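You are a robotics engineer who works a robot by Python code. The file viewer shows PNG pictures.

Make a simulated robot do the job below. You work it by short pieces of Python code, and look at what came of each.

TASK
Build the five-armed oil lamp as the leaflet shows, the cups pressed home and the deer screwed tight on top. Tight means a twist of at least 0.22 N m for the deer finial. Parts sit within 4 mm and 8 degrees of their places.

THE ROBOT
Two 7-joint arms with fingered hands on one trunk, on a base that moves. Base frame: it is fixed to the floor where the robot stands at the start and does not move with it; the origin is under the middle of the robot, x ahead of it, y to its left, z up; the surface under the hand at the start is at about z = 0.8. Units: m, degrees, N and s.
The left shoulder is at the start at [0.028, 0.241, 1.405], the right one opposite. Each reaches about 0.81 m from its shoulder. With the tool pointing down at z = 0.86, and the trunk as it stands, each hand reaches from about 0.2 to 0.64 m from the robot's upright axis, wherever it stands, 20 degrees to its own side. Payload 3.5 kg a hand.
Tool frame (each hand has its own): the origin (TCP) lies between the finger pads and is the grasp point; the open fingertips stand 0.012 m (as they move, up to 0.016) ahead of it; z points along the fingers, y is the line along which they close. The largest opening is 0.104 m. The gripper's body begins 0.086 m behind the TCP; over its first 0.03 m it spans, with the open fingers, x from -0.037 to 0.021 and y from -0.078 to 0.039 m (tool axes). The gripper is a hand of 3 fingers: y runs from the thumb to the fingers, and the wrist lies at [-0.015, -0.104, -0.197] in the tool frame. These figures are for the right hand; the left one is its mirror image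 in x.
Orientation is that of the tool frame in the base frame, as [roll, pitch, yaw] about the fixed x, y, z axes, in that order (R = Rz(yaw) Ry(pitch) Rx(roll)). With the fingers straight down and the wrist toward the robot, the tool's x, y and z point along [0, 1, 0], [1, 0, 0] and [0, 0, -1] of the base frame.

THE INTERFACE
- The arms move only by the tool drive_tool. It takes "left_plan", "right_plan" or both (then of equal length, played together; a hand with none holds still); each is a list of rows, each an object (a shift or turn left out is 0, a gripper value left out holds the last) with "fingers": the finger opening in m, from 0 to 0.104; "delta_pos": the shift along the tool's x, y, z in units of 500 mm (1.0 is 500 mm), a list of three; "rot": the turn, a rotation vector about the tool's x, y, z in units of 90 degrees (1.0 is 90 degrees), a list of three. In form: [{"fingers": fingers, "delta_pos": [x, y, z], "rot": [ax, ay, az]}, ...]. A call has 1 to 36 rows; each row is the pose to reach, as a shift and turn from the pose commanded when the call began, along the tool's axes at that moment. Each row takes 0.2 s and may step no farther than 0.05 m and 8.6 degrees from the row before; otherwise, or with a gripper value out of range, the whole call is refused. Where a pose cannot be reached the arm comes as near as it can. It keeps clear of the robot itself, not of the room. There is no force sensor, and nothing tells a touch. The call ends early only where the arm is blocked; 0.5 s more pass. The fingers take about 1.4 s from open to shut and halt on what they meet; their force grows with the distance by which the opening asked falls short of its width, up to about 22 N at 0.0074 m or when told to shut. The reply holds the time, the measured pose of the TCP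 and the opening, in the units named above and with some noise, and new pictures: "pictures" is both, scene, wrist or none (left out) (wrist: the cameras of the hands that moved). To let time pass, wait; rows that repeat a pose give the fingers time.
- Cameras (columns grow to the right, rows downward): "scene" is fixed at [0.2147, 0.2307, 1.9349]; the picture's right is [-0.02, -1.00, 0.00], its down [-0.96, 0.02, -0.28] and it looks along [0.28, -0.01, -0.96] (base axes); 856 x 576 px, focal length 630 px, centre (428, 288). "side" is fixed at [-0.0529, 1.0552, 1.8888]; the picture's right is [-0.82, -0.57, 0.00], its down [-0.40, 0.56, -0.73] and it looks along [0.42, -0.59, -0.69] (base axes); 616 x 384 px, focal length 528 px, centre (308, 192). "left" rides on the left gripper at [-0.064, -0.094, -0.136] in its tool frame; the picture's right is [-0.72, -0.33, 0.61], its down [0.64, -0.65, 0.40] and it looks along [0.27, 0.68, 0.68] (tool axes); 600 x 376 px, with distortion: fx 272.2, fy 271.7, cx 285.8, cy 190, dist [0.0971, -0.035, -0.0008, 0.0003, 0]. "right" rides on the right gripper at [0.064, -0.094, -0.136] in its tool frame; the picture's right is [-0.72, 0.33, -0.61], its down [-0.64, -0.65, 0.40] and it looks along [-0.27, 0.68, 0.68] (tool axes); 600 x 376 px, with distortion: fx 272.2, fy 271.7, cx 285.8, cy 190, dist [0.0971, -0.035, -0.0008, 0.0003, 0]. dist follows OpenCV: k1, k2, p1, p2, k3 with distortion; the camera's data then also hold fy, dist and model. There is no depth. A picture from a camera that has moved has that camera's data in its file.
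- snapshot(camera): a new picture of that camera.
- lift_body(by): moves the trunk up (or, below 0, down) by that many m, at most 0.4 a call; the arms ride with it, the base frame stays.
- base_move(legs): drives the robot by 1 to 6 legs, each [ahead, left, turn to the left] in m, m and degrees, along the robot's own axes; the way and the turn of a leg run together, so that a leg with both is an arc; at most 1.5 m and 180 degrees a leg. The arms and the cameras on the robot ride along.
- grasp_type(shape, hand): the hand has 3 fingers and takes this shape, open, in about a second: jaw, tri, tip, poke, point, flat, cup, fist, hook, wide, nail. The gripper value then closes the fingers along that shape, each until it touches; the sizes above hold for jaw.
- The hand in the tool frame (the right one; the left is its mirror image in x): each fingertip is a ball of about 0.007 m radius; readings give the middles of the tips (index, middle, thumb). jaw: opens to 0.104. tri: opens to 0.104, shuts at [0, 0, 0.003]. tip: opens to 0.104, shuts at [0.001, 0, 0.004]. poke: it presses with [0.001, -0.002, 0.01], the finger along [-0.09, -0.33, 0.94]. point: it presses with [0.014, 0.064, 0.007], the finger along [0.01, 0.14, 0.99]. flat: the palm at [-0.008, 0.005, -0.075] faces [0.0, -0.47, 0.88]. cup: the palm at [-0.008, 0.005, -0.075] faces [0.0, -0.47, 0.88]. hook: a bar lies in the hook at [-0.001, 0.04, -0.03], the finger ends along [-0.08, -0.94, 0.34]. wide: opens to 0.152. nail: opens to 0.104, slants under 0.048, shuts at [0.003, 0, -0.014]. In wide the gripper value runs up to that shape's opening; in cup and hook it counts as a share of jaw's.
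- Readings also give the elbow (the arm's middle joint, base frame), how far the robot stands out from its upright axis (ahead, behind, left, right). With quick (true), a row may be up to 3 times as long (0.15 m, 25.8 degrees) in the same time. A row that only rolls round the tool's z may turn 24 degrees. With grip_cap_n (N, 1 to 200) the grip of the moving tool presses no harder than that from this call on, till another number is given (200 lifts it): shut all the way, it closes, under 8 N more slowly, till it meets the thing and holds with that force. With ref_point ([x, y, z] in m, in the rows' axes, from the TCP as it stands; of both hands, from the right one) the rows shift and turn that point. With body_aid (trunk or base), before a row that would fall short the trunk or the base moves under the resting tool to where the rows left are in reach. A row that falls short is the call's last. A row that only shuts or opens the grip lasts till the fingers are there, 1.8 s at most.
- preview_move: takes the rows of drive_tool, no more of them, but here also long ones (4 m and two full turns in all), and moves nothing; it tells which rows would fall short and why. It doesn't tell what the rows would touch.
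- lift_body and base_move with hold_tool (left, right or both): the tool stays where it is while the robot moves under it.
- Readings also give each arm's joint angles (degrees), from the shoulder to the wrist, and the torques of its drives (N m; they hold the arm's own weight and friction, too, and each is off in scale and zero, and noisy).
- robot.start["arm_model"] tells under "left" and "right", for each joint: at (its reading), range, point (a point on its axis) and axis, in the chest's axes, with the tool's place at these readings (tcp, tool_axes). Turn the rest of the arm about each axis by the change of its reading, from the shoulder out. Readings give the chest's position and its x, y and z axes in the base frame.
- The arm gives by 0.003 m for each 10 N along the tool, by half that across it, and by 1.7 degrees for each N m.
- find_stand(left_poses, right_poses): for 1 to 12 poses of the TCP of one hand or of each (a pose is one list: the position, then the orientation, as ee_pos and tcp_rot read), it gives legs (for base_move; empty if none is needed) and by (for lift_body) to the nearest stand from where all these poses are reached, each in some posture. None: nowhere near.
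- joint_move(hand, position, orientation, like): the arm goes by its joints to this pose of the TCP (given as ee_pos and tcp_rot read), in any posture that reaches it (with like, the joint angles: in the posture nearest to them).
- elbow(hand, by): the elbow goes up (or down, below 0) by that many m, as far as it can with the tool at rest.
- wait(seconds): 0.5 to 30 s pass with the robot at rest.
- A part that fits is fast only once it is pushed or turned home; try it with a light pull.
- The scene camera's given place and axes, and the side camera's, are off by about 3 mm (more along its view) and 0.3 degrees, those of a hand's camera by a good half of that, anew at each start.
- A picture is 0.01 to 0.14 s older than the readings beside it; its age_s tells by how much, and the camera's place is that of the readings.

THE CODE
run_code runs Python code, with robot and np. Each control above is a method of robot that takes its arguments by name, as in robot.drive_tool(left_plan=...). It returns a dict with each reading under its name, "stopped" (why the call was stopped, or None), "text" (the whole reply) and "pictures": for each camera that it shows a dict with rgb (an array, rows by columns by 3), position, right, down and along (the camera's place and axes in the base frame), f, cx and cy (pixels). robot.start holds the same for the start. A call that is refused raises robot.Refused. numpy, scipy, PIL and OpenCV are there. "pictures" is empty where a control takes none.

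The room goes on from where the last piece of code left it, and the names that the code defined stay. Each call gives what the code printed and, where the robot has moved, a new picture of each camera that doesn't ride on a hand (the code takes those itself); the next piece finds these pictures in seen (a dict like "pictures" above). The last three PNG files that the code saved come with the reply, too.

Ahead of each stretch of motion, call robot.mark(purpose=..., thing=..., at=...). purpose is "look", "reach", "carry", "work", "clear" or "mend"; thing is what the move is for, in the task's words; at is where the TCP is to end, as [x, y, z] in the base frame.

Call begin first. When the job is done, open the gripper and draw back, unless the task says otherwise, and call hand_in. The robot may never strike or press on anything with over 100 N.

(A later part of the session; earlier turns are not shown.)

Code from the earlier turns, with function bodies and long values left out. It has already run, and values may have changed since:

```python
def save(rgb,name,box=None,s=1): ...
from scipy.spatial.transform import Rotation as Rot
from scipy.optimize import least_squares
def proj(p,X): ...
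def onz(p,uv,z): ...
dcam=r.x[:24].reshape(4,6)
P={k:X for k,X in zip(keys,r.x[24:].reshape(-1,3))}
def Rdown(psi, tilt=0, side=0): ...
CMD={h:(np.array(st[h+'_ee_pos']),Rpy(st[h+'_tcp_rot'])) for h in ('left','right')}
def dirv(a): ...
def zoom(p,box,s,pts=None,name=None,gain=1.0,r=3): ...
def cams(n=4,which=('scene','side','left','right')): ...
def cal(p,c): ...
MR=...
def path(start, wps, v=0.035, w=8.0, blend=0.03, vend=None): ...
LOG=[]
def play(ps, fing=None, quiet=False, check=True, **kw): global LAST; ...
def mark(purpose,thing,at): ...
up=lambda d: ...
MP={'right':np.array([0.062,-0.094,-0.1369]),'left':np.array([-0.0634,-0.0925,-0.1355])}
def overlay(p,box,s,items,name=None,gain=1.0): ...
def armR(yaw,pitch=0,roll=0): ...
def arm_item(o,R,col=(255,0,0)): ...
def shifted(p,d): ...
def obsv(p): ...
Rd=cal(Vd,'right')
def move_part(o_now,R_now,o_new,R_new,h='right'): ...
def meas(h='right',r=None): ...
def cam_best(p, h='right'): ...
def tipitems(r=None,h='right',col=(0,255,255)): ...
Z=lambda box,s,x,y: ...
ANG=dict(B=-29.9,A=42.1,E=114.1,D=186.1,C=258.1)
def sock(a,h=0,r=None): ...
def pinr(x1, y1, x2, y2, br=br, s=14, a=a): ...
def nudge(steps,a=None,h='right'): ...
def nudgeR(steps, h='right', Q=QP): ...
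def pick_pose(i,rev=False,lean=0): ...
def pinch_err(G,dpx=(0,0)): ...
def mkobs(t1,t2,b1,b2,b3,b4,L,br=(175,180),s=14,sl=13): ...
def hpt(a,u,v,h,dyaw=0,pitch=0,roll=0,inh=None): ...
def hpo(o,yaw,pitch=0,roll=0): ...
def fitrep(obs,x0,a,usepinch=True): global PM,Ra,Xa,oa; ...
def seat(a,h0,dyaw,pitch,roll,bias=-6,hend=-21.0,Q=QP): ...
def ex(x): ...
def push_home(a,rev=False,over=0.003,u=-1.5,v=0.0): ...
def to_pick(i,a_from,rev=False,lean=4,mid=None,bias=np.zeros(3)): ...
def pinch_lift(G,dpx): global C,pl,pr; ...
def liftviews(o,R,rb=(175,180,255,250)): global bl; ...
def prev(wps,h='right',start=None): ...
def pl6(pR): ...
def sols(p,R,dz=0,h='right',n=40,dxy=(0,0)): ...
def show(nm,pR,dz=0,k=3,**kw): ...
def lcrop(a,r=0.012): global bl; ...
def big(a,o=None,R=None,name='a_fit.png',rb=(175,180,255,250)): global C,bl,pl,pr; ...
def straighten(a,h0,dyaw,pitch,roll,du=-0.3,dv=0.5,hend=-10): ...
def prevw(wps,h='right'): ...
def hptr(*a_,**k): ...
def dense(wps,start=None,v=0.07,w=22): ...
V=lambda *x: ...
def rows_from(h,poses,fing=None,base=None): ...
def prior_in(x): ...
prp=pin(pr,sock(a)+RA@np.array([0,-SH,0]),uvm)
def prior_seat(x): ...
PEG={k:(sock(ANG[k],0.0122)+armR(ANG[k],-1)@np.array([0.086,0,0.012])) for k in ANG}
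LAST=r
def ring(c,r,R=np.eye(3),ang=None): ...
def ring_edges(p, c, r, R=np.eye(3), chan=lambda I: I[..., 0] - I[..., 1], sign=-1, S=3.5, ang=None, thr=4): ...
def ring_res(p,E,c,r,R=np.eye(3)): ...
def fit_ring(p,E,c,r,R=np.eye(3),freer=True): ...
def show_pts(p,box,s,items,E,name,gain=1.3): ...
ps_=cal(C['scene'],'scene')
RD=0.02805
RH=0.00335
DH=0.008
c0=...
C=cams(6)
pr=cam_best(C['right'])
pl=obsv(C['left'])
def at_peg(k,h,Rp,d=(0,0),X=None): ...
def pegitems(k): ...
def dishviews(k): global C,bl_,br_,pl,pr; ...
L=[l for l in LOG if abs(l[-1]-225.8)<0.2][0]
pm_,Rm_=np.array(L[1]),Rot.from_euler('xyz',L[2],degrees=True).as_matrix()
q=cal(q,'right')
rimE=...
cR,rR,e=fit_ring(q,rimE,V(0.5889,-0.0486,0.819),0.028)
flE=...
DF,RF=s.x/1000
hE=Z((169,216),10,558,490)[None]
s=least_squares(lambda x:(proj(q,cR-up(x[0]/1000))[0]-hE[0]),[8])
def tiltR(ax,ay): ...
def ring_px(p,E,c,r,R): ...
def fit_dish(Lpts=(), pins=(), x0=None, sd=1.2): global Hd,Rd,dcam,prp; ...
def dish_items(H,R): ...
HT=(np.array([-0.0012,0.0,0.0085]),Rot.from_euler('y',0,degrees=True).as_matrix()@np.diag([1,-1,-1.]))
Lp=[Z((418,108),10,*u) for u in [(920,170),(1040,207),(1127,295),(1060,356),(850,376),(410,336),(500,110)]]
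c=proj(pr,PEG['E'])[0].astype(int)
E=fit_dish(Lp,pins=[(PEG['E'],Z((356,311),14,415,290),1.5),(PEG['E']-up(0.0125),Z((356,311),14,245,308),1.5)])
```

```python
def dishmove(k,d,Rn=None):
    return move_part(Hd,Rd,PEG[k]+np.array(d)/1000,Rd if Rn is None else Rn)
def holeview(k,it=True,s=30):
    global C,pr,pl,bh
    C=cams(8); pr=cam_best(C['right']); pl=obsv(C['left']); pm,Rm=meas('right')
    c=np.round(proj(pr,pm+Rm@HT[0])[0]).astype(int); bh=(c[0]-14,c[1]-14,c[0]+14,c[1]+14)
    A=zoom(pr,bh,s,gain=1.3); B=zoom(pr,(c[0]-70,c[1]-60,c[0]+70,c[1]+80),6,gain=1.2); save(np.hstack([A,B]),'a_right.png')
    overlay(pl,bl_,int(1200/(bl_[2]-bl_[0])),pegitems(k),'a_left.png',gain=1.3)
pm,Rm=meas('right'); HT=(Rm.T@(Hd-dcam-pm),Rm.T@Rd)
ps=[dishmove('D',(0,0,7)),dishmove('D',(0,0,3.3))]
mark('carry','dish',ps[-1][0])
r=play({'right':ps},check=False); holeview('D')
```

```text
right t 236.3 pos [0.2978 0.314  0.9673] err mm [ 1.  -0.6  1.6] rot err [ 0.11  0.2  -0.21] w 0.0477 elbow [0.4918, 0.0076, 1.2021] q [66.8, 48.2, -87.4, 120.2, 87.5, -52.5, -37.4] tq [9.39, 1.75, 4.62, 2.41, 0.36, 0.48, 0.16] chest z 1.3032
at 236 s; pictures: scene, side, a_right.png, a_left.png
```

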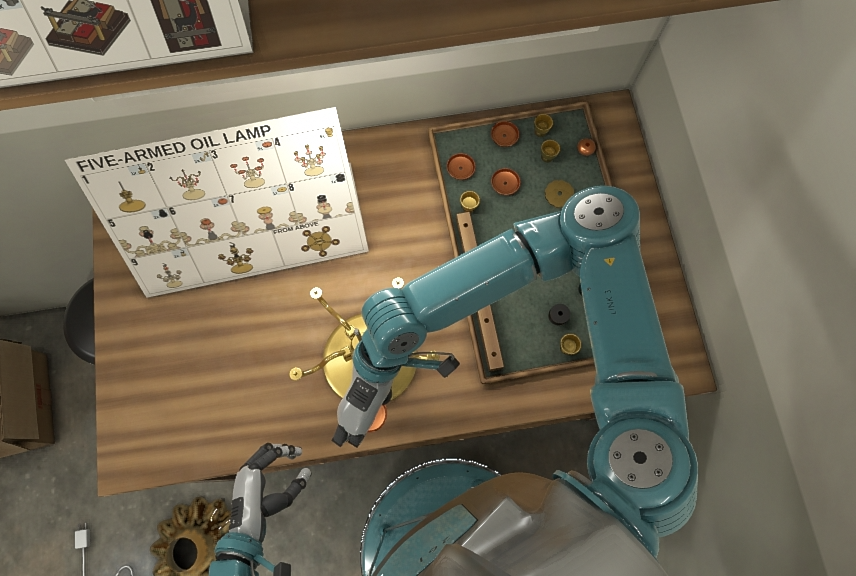

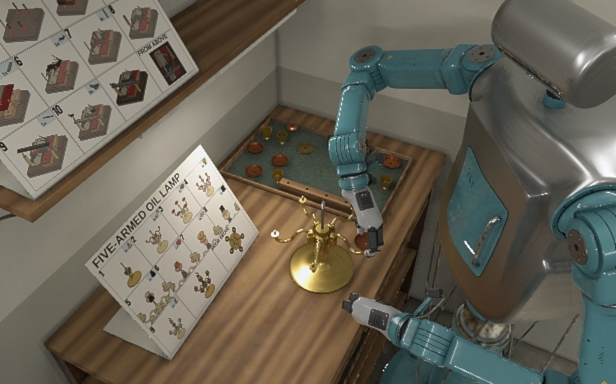

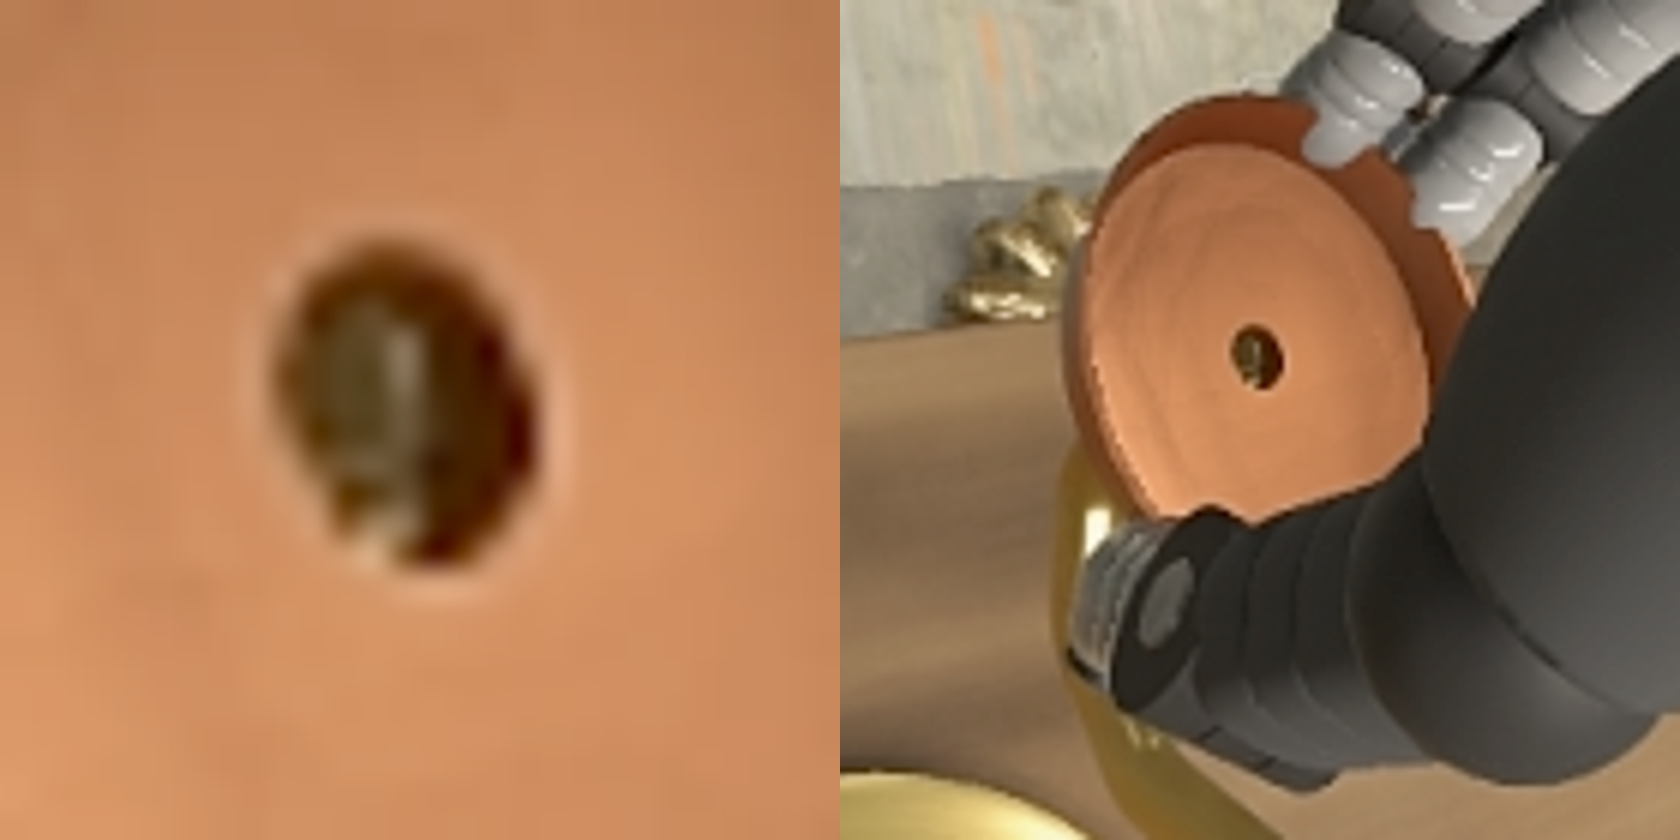

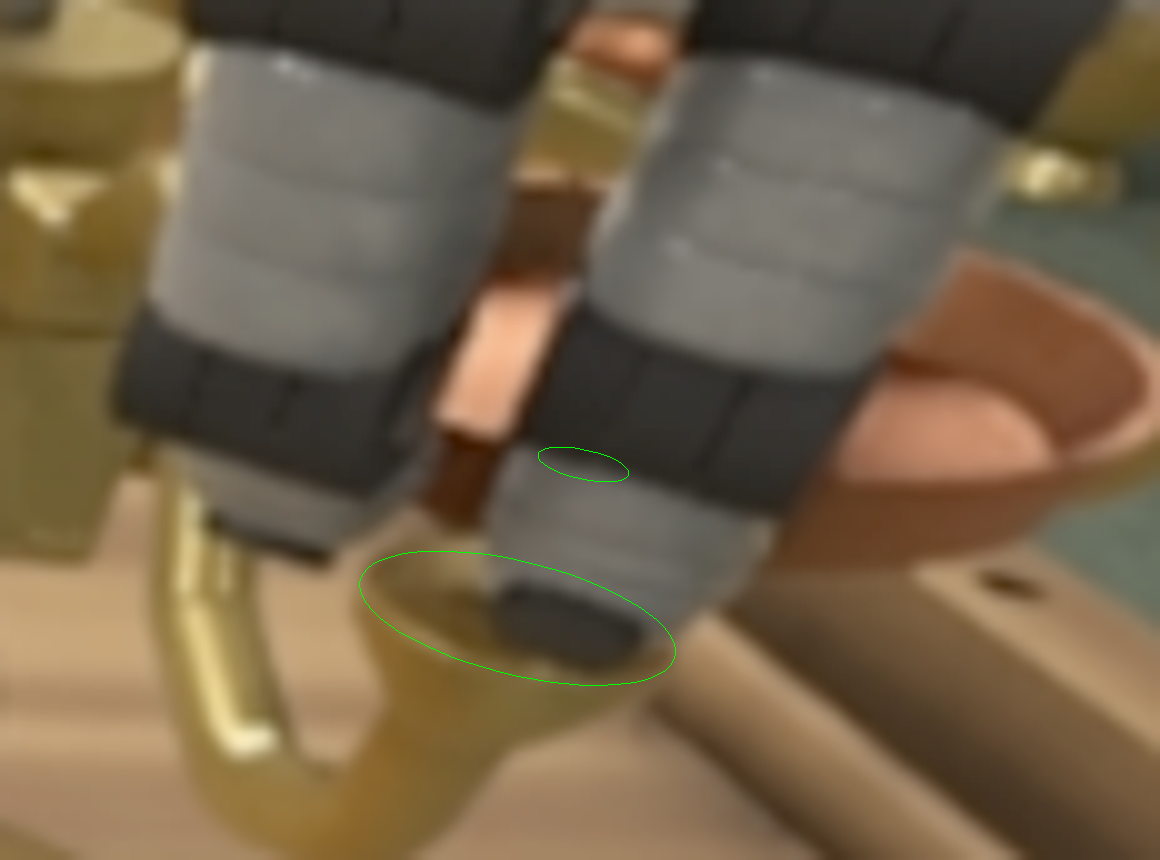

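```python
TD=0.0028; RP=0.0029
def hole_fit():
    pm,Rm=meas('right'); H=pm+Rm@HT[0]; R=Rm@HT[1]
    for rep in range(2):
        Eh=ring_edges(pr,H,RH,R,chan=lambda I:I[...,0]-I[...,1]+0.5*I[...,0],sign=1,S=2.5 if rep==0 else 1.5,ang=np.arange(0,360,10.))
        H,_,e=fit_ring(pr,Eh,H,RH,R,freer=False)
    return H,R
def hole_overlay(opts,s=24):
    H,R=hole_fit(); ims=[]
    for d in opts:
        X=H+np.array(d)/1000
        ims.append(overlay(pr,bh,s,[((0,255,255),[ring(H,RH,R),ring(H-R[:,2]*TD,RH,R)],2),((0,255,0),[ring(X,RP)],1)],gain=1.6))
    save(np.hstack(ims),'a_fit.png')
    u0=proj(pr,H)[0]; print('px per mm x,y,z',[((proj(pr,H+e/1000)[0]-u0)).round(2) for e in np.eye(3)])
hole_overlay([(0,0,-3.7),(0.3,0.8,-3.7)],30)
```

```text
px per mm x,y,z [array([0.19, 1.51]), array([1.23, 0.03]), array([ 0.88, -0.41])]
at 236 s; pictures: a_fit.png
```

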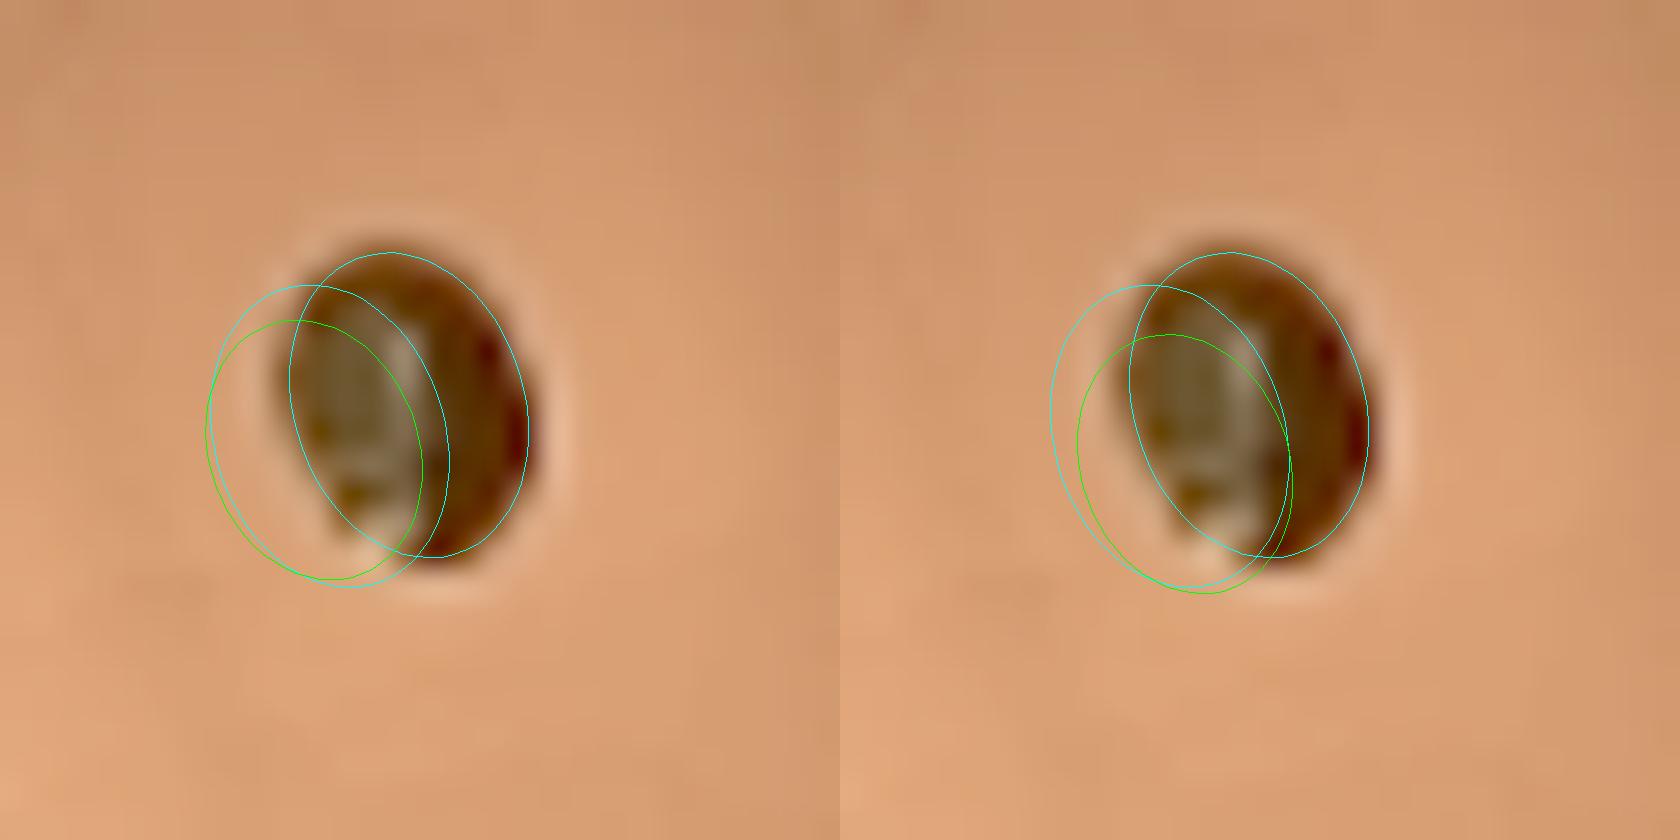

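```python
def rel(steps,h='right'):
    p0,R0=CMD[h]; return [(p0+np.array(s,float)/1000,R0) for s in steps]
ps=rel([(-0.4,0,-1.5),(-0.4,0,-3.2)])
r=play({'right':ps},check=False); holeview('D')
```

```text
right t 237.2 pos [0.2975 0.3148 0.9634] err mm [1.  0.2 0.9] rot err [ 0.07  0.26 -0.19] w 0.046 elbow [0.4908, 0.0071, 1.2001] q [66.3, 48.0, -87.6, 119.9, 87.1, -52.2, -37.6] tq [9.81, 1.49, 4.74, 2.89, 0.41, 0.48, 0.2] chest z 1.3032
at 237 s; pictures: scene, side, a_right.png, a_left.png
```

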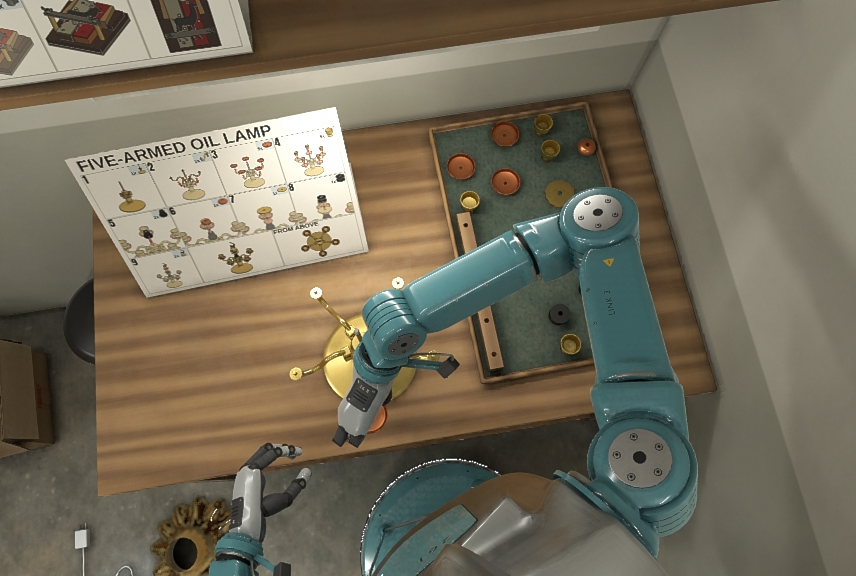

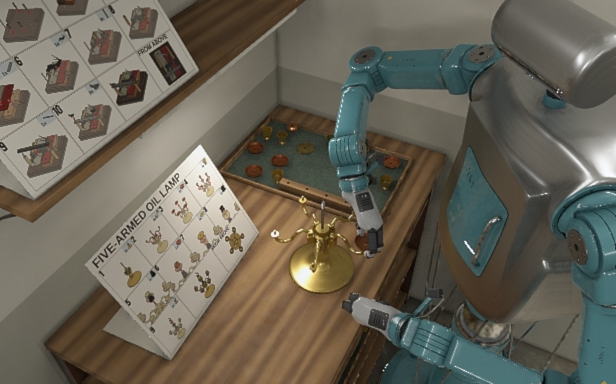

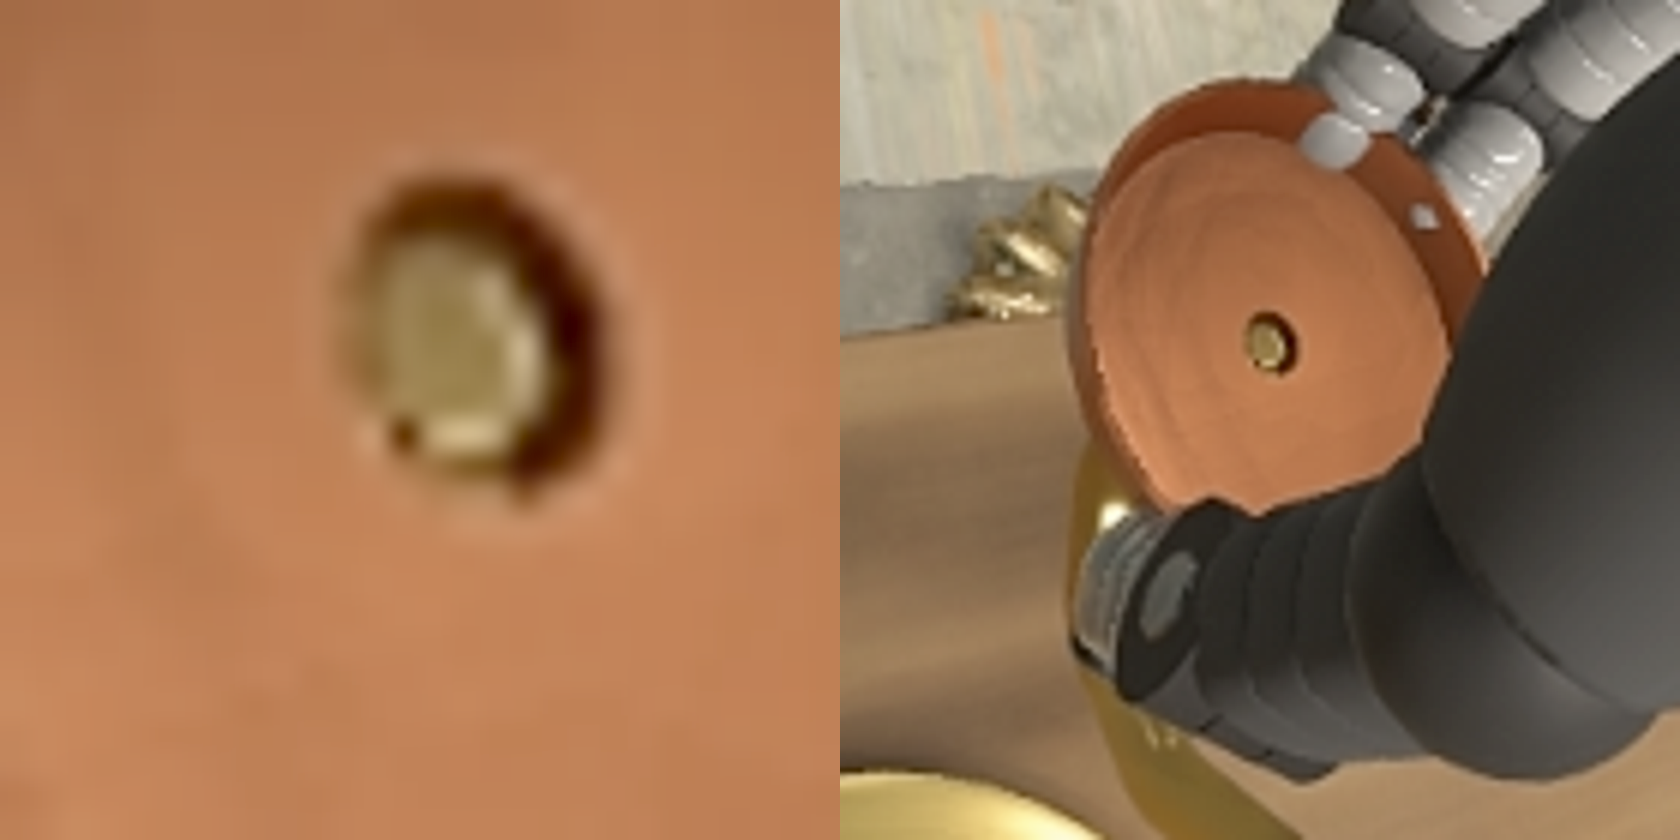

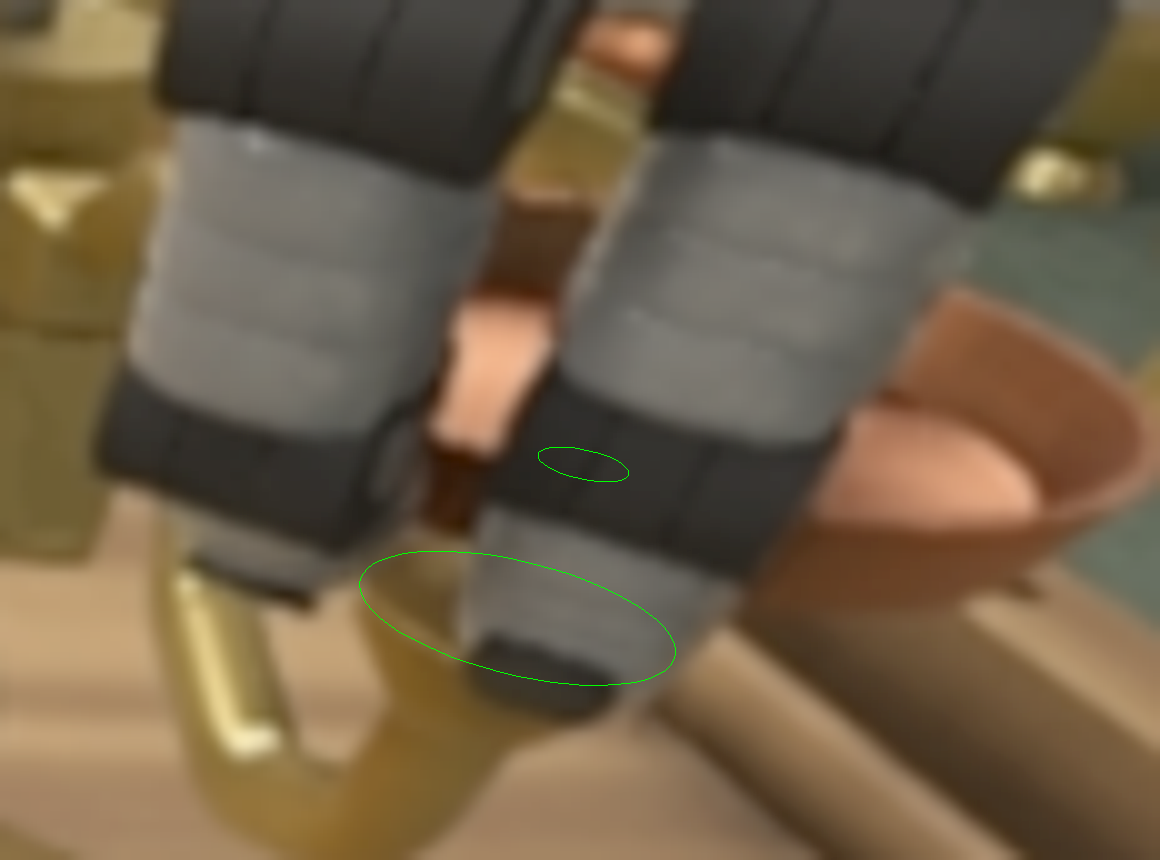

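```python
Lp=[Z(bl_[:2],10,*u) for u in [(965,287),(1060,335),(1148,440),(1060,510),(850,524),(470,446),(550,197)]]
pm,Rm=meas('right'); HT=(HT[0]+np.array([0,0,-0.002]),HT[1])
c=proj(pr,PEG['E'])[0].astype(int); overlay(pr,(c[0]-30,c[1]-25,c[0]+30,c[1]+25),14,pegitems('E'),'a_fit.png'); print(c[0]-30,c[1]-25)
E=fit_dish(Lp,pins=[(PEG['E'],proj(pr,PEG['E'])[0]+[-0.8,-4.2],2)])
print('hole - peg',((Hd-PEG['D'])*1000).round(1),'tilt',np.degrees(Rd[:2,2]).round(1)); print(LAST['right_fingertips'])
show_pts(prp,br_,8,dish_items(Hd,Rd)+pegitems('D'),E,'a_right.png'); overlay(pl,bl_,10,dish_items(Hd,Rd)+pegitems('D'),'a_left.png',gain=1.3)
```

```text
371 313
cam offset [ 1.7 -1.   1.7] hole in tool [-1.6  2.   7.6] normal in tool [0.2 0.6] rms 0.86
hole - peg [-1.2  1.   2.6] tilt [-0.4  0.1]
[[0.0055, 0.0292, 0.0046], [-0.0103, 0.0297, 0.0033], [0.0007, -0.0313, 0.0028]]
at 237 s; pictures: a_fit.png, a_right.png, a_left.png
```

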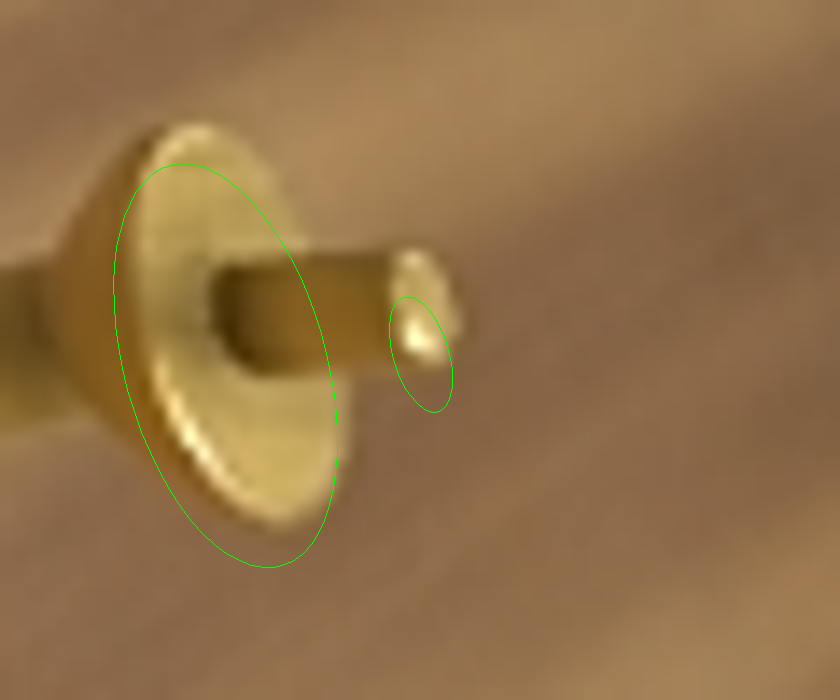

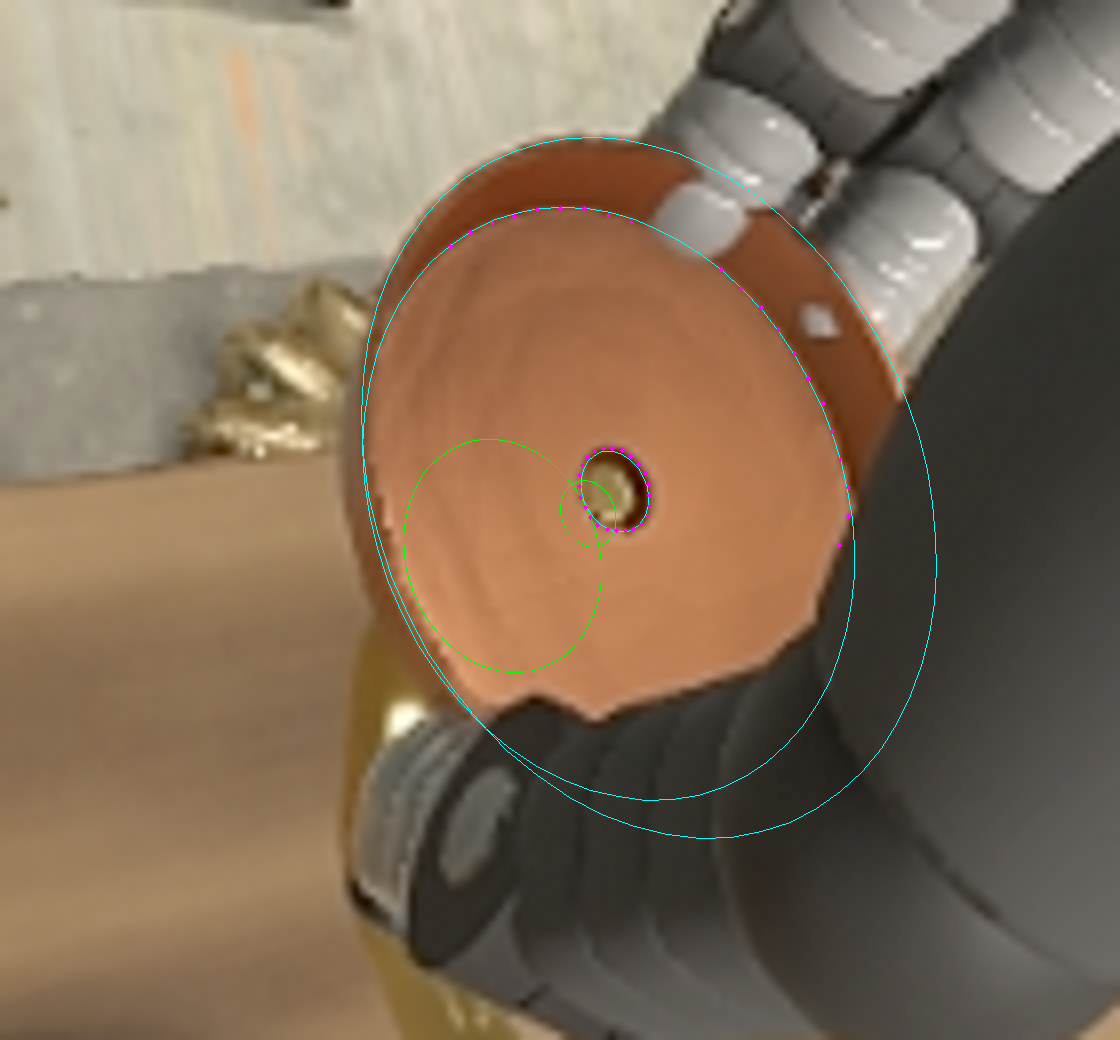

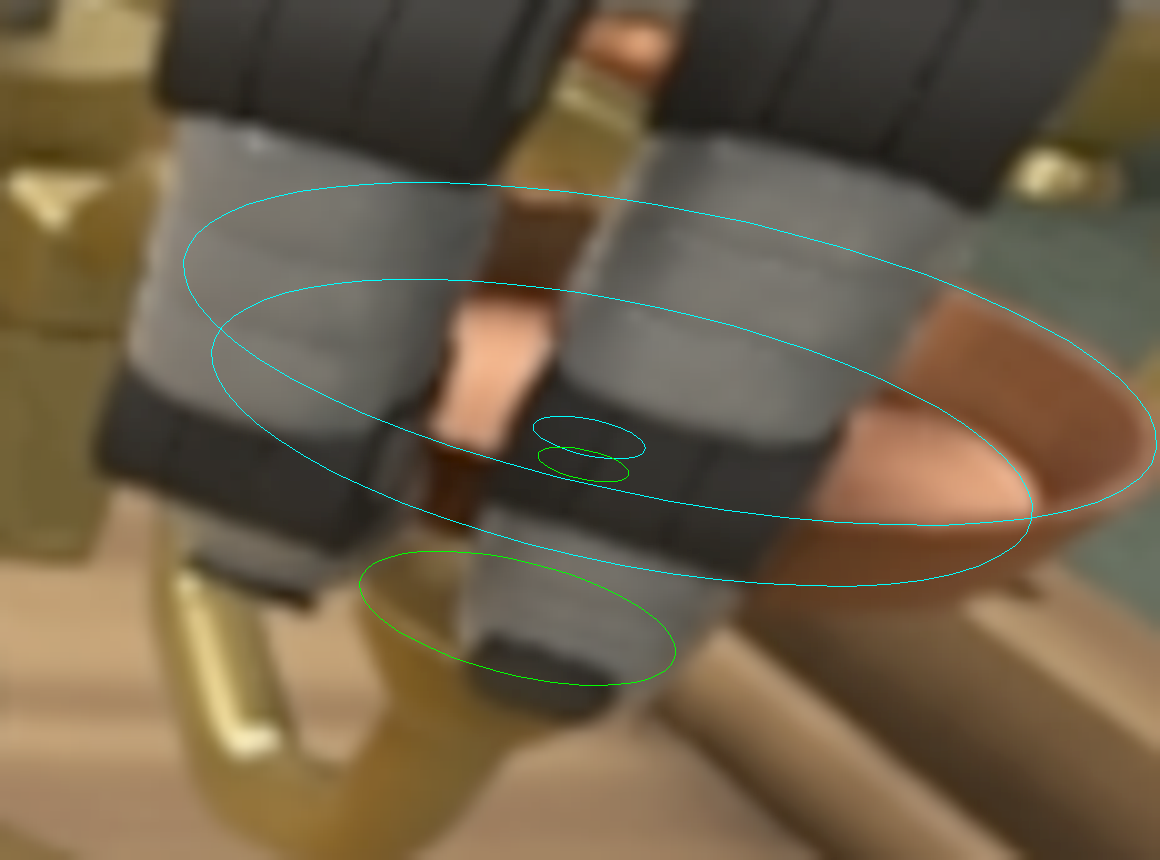

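```python
pm,Rm=meas('right'); HT=(Rm.T@(Hd-dcam-pm),Rm.T@Rd)
ps=rel([(0.2,-0.2,-2),(0.2,-0.2,-4.2)])
r=play({'right':ps},check=False); holeview('D')
```

```text
right t 238.2 pos [0.2984 0.3126 0.9587] err mm [ 1.7 -1.8  0.4] rot err [ 0.07  0.25 -0.18] w 0.0442 elbow [0.4903, 0.0079, 1.2025] q [65.9, 48.1, -87.7, 119.6, 86.9, -51.9, -38.2] tq [9.68, 1.36, 4.63, 2.72, 0.34, 0.43, 0.22] chest z 1.3032
at 238 s; pictures: scene, side, a_right.png, a_left.png
```

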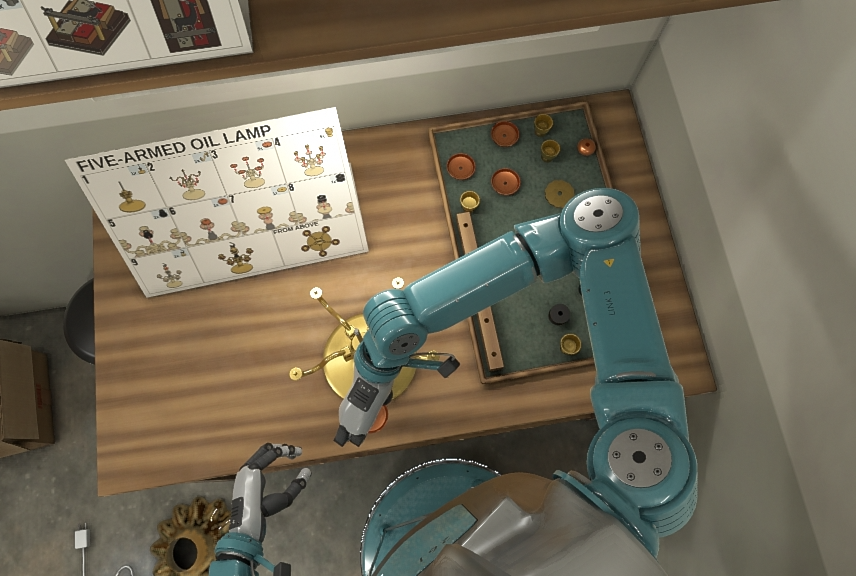

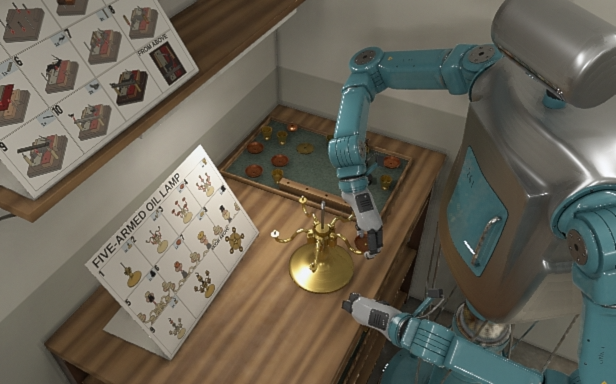

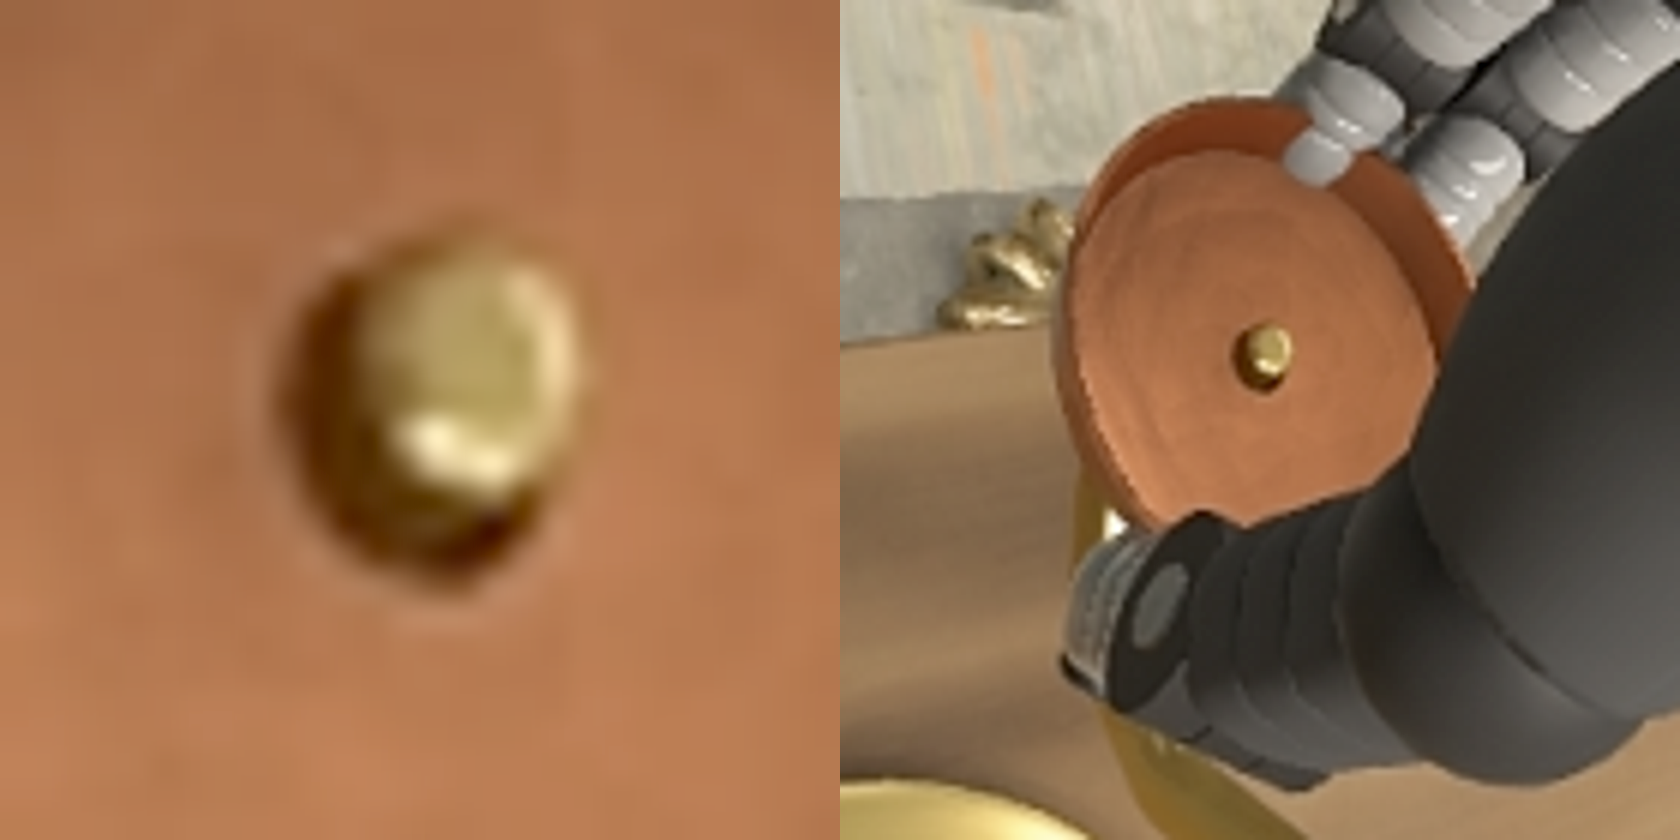

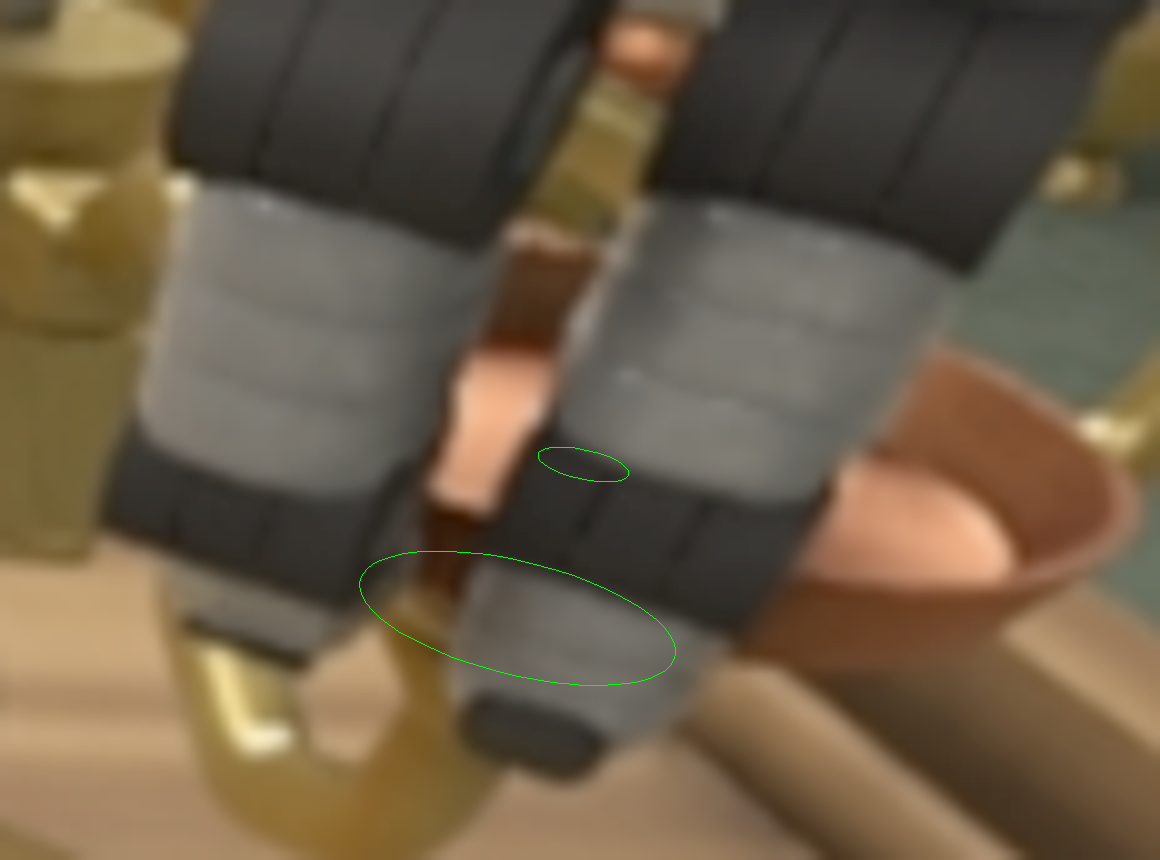

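```python
T={}
for nm,u in [('r0',(1020,930)),('r1',(1108,1248)),('n0',(880,1300)),('f0',(25,192)),('f1',(768,70))]:
    T[nm]=onz(ps_,Z((430,95),5,*u),0.809); print(nm,T[nm].round(4))
def clear_line(X,A,B): d=(B-A)[:2]/np.linalg.norm((B-A)[:2]); return abs(d[0]*(X-A)[1]-d[1]*(X-A)[0])
for psi in (130,135,145,155):
    th=P['d5']-0.051*dirv(psi); print(psi,'thumb outer to right rim mm',round(1000*clear_line(th,T['r0'],T['r1']),1),th.round(3))
print('d2 to far rim',clear_line(P['d2'],T['f0'],T['f1']),'c2',clear_line(P['c2'],T['f0'],T['f1']),'d1 left',clear_line(P['d1'],T['f0'],onz(ps_,Z((430,95),5,100,580),0.809)))
```

```text
r0 [ 0.5461 -0.1657  0.809 ]
r1 [ 0.425  -0.1835  0.809 ]
n0 [ 0.4081 -0.0988  0.809 ]
f0 [0.8645 0.1967 0.809 ]
f1 [ 0.9124 -0.1063  0.809 ]
130 thumb outer to right rim mm 0.6 [ 0.493 -0.173  0.813]
135 thumb outer to right rim mm 3.1 [ 0.496 -0.17   0.813]
145 thumb outer to right rim mm 9.0 [ 0.502 -0.163  0.813]
155 thumb outer to right rim mm 15.9 [ 0.506 -0.155  0.813]
d2 to far rim 0.03160243675847184 c2 0.03429395953859999 d1 left 0.03622649746241114
at 238 s; pictures: none, as the robot has not moved
```

```python
ps=rel([(0,0,-3.5),(0,0,-6.8)])
mark('carry','dish',ps[-1][0])
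r=play({'right':ps},check=False)
def leave_to(wps,f,thing,hold=2):
    # open in place, rise and flow on to the next part
    p0,R0=CMD['right']; mark('clear',thing,p0+up(0.04))
    play({'right':[(p0,R0)]},{'right':[f]},check=False,quiet=True)
def hover_dish(name,psi,z=0.85,via=(),side=0):
    p0,R0=CMD['right']; Rg=Rdown(psi,0,side); t=np.r_[(P[name]+Rg@np.array([0.002,0,0]))[:2],z]
    wps=[(p0+up(0.04),R0)]+list(via)+[(t+up(0.065),Rg),(t,Rg)]
    ps=path(CMD['right'],wps,v=0.035,w=8,blend=0.02); mark('reach','dish',np.r_[t[:2],0.8215])
    r=play({'right':ps}); print(len(ps),r['right_fingertips']); return dish_look(name)
def dish_look(name):
    global C,pr,pl,c0
    C=cams(4); pr=cam_best(C['right']); pl=obsv(C['left']); c0=np.r_[P[name][:2],0.820]
    for S in (6,2.5):
        E=ring_edges(pr,c0,RD,S=S); E=E[[pr['rgb'][int(u[1]),int(u[0])].astype(int)@[1,0,-1]>20 for u in E]]; c0,r0,e=fit_ring(pr,E,c0,RD)
    pm,Rm=meas('right'); print(c0.round(4),'r',round(r0*1000,2),'res',round(e,2),len(E),'dish in tool',(Rm.T@(c0-pm)*1000).round(1))
    c=proj(pr,c0)[0].astype(int); box=(c[0]-110,c[1]-110,c[0]+130,min(376,c[1]+120))
    show_pts(pr,box,4,[((0,255,255),[ring(c0,r0)],2)]+tipitems(),E,'a_right.png')
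leave_to(None,0.072,'dish')
C=cams(4,['left','right']); pl=obsv(C['left']); overlay(pl,bl_,10,dish_items(PEG['D']-up(0.0097),np.eye(3))+pegitems('D'),'a_fit.png',gain=1.3)
hover_dish('d5',142,z=0.85,via=[(V(0.36,0.17,0.995),Rdown(144)),(V(0.43,-0.06,0.95),Rdown(142))])
overlay(pl,(bl_[0],bl_[1],bl_[2]+10,bl_[3]),10,dish_items(PEG['D']-up(0.0097),np.eye(3))+pegitems('D'),'a_left.png',gain=1.3)
```

```text
right t 239.1 pos [0.2982 0.3135 0.953 ] err mm [ 1.5 -0.8  1.6] rot err [ 0.06  0.21 -0.15] w 0.0456 elbow [0.4859, 0.0077, 1.1968] q [65.3, 47.8, -88.1, 119.0, 86.3, -51.4, -38.4] tq [9.22, 1.62, 4.4, 2.99, 0.38, 0.34, 0.23] chest z 1.3032 
right t 244.7 pos [ 0.4574 -0.137   0.849 ] err mm [-1.5 -1.6 -1. ] rot err [0.12 0.23 0.04] w 0.0744 elbow [0.41, -0.1951, 1.2864] q [56.8, 92.8, -118.4, 80.0, 148.7, -57.4, -154.0] tq [1.43, 9.56, 2.28, -0.25, 0.2, -0.54, 0.21] chest z 1.3064 
19 [[0.0054, 0.0438, 0.0036], [-0.0113, 0.0429, 0.004], [-0.0005, -0.044, 0.0028]]
[ 0.4585 -0.1334  0.82  ] r 27.93 res 0.07 47 dish in tool [-3.6  1.2 29. ]
at 245 s; pictures: scene, side, a_fit.png, a_right.png, a_left.png
```

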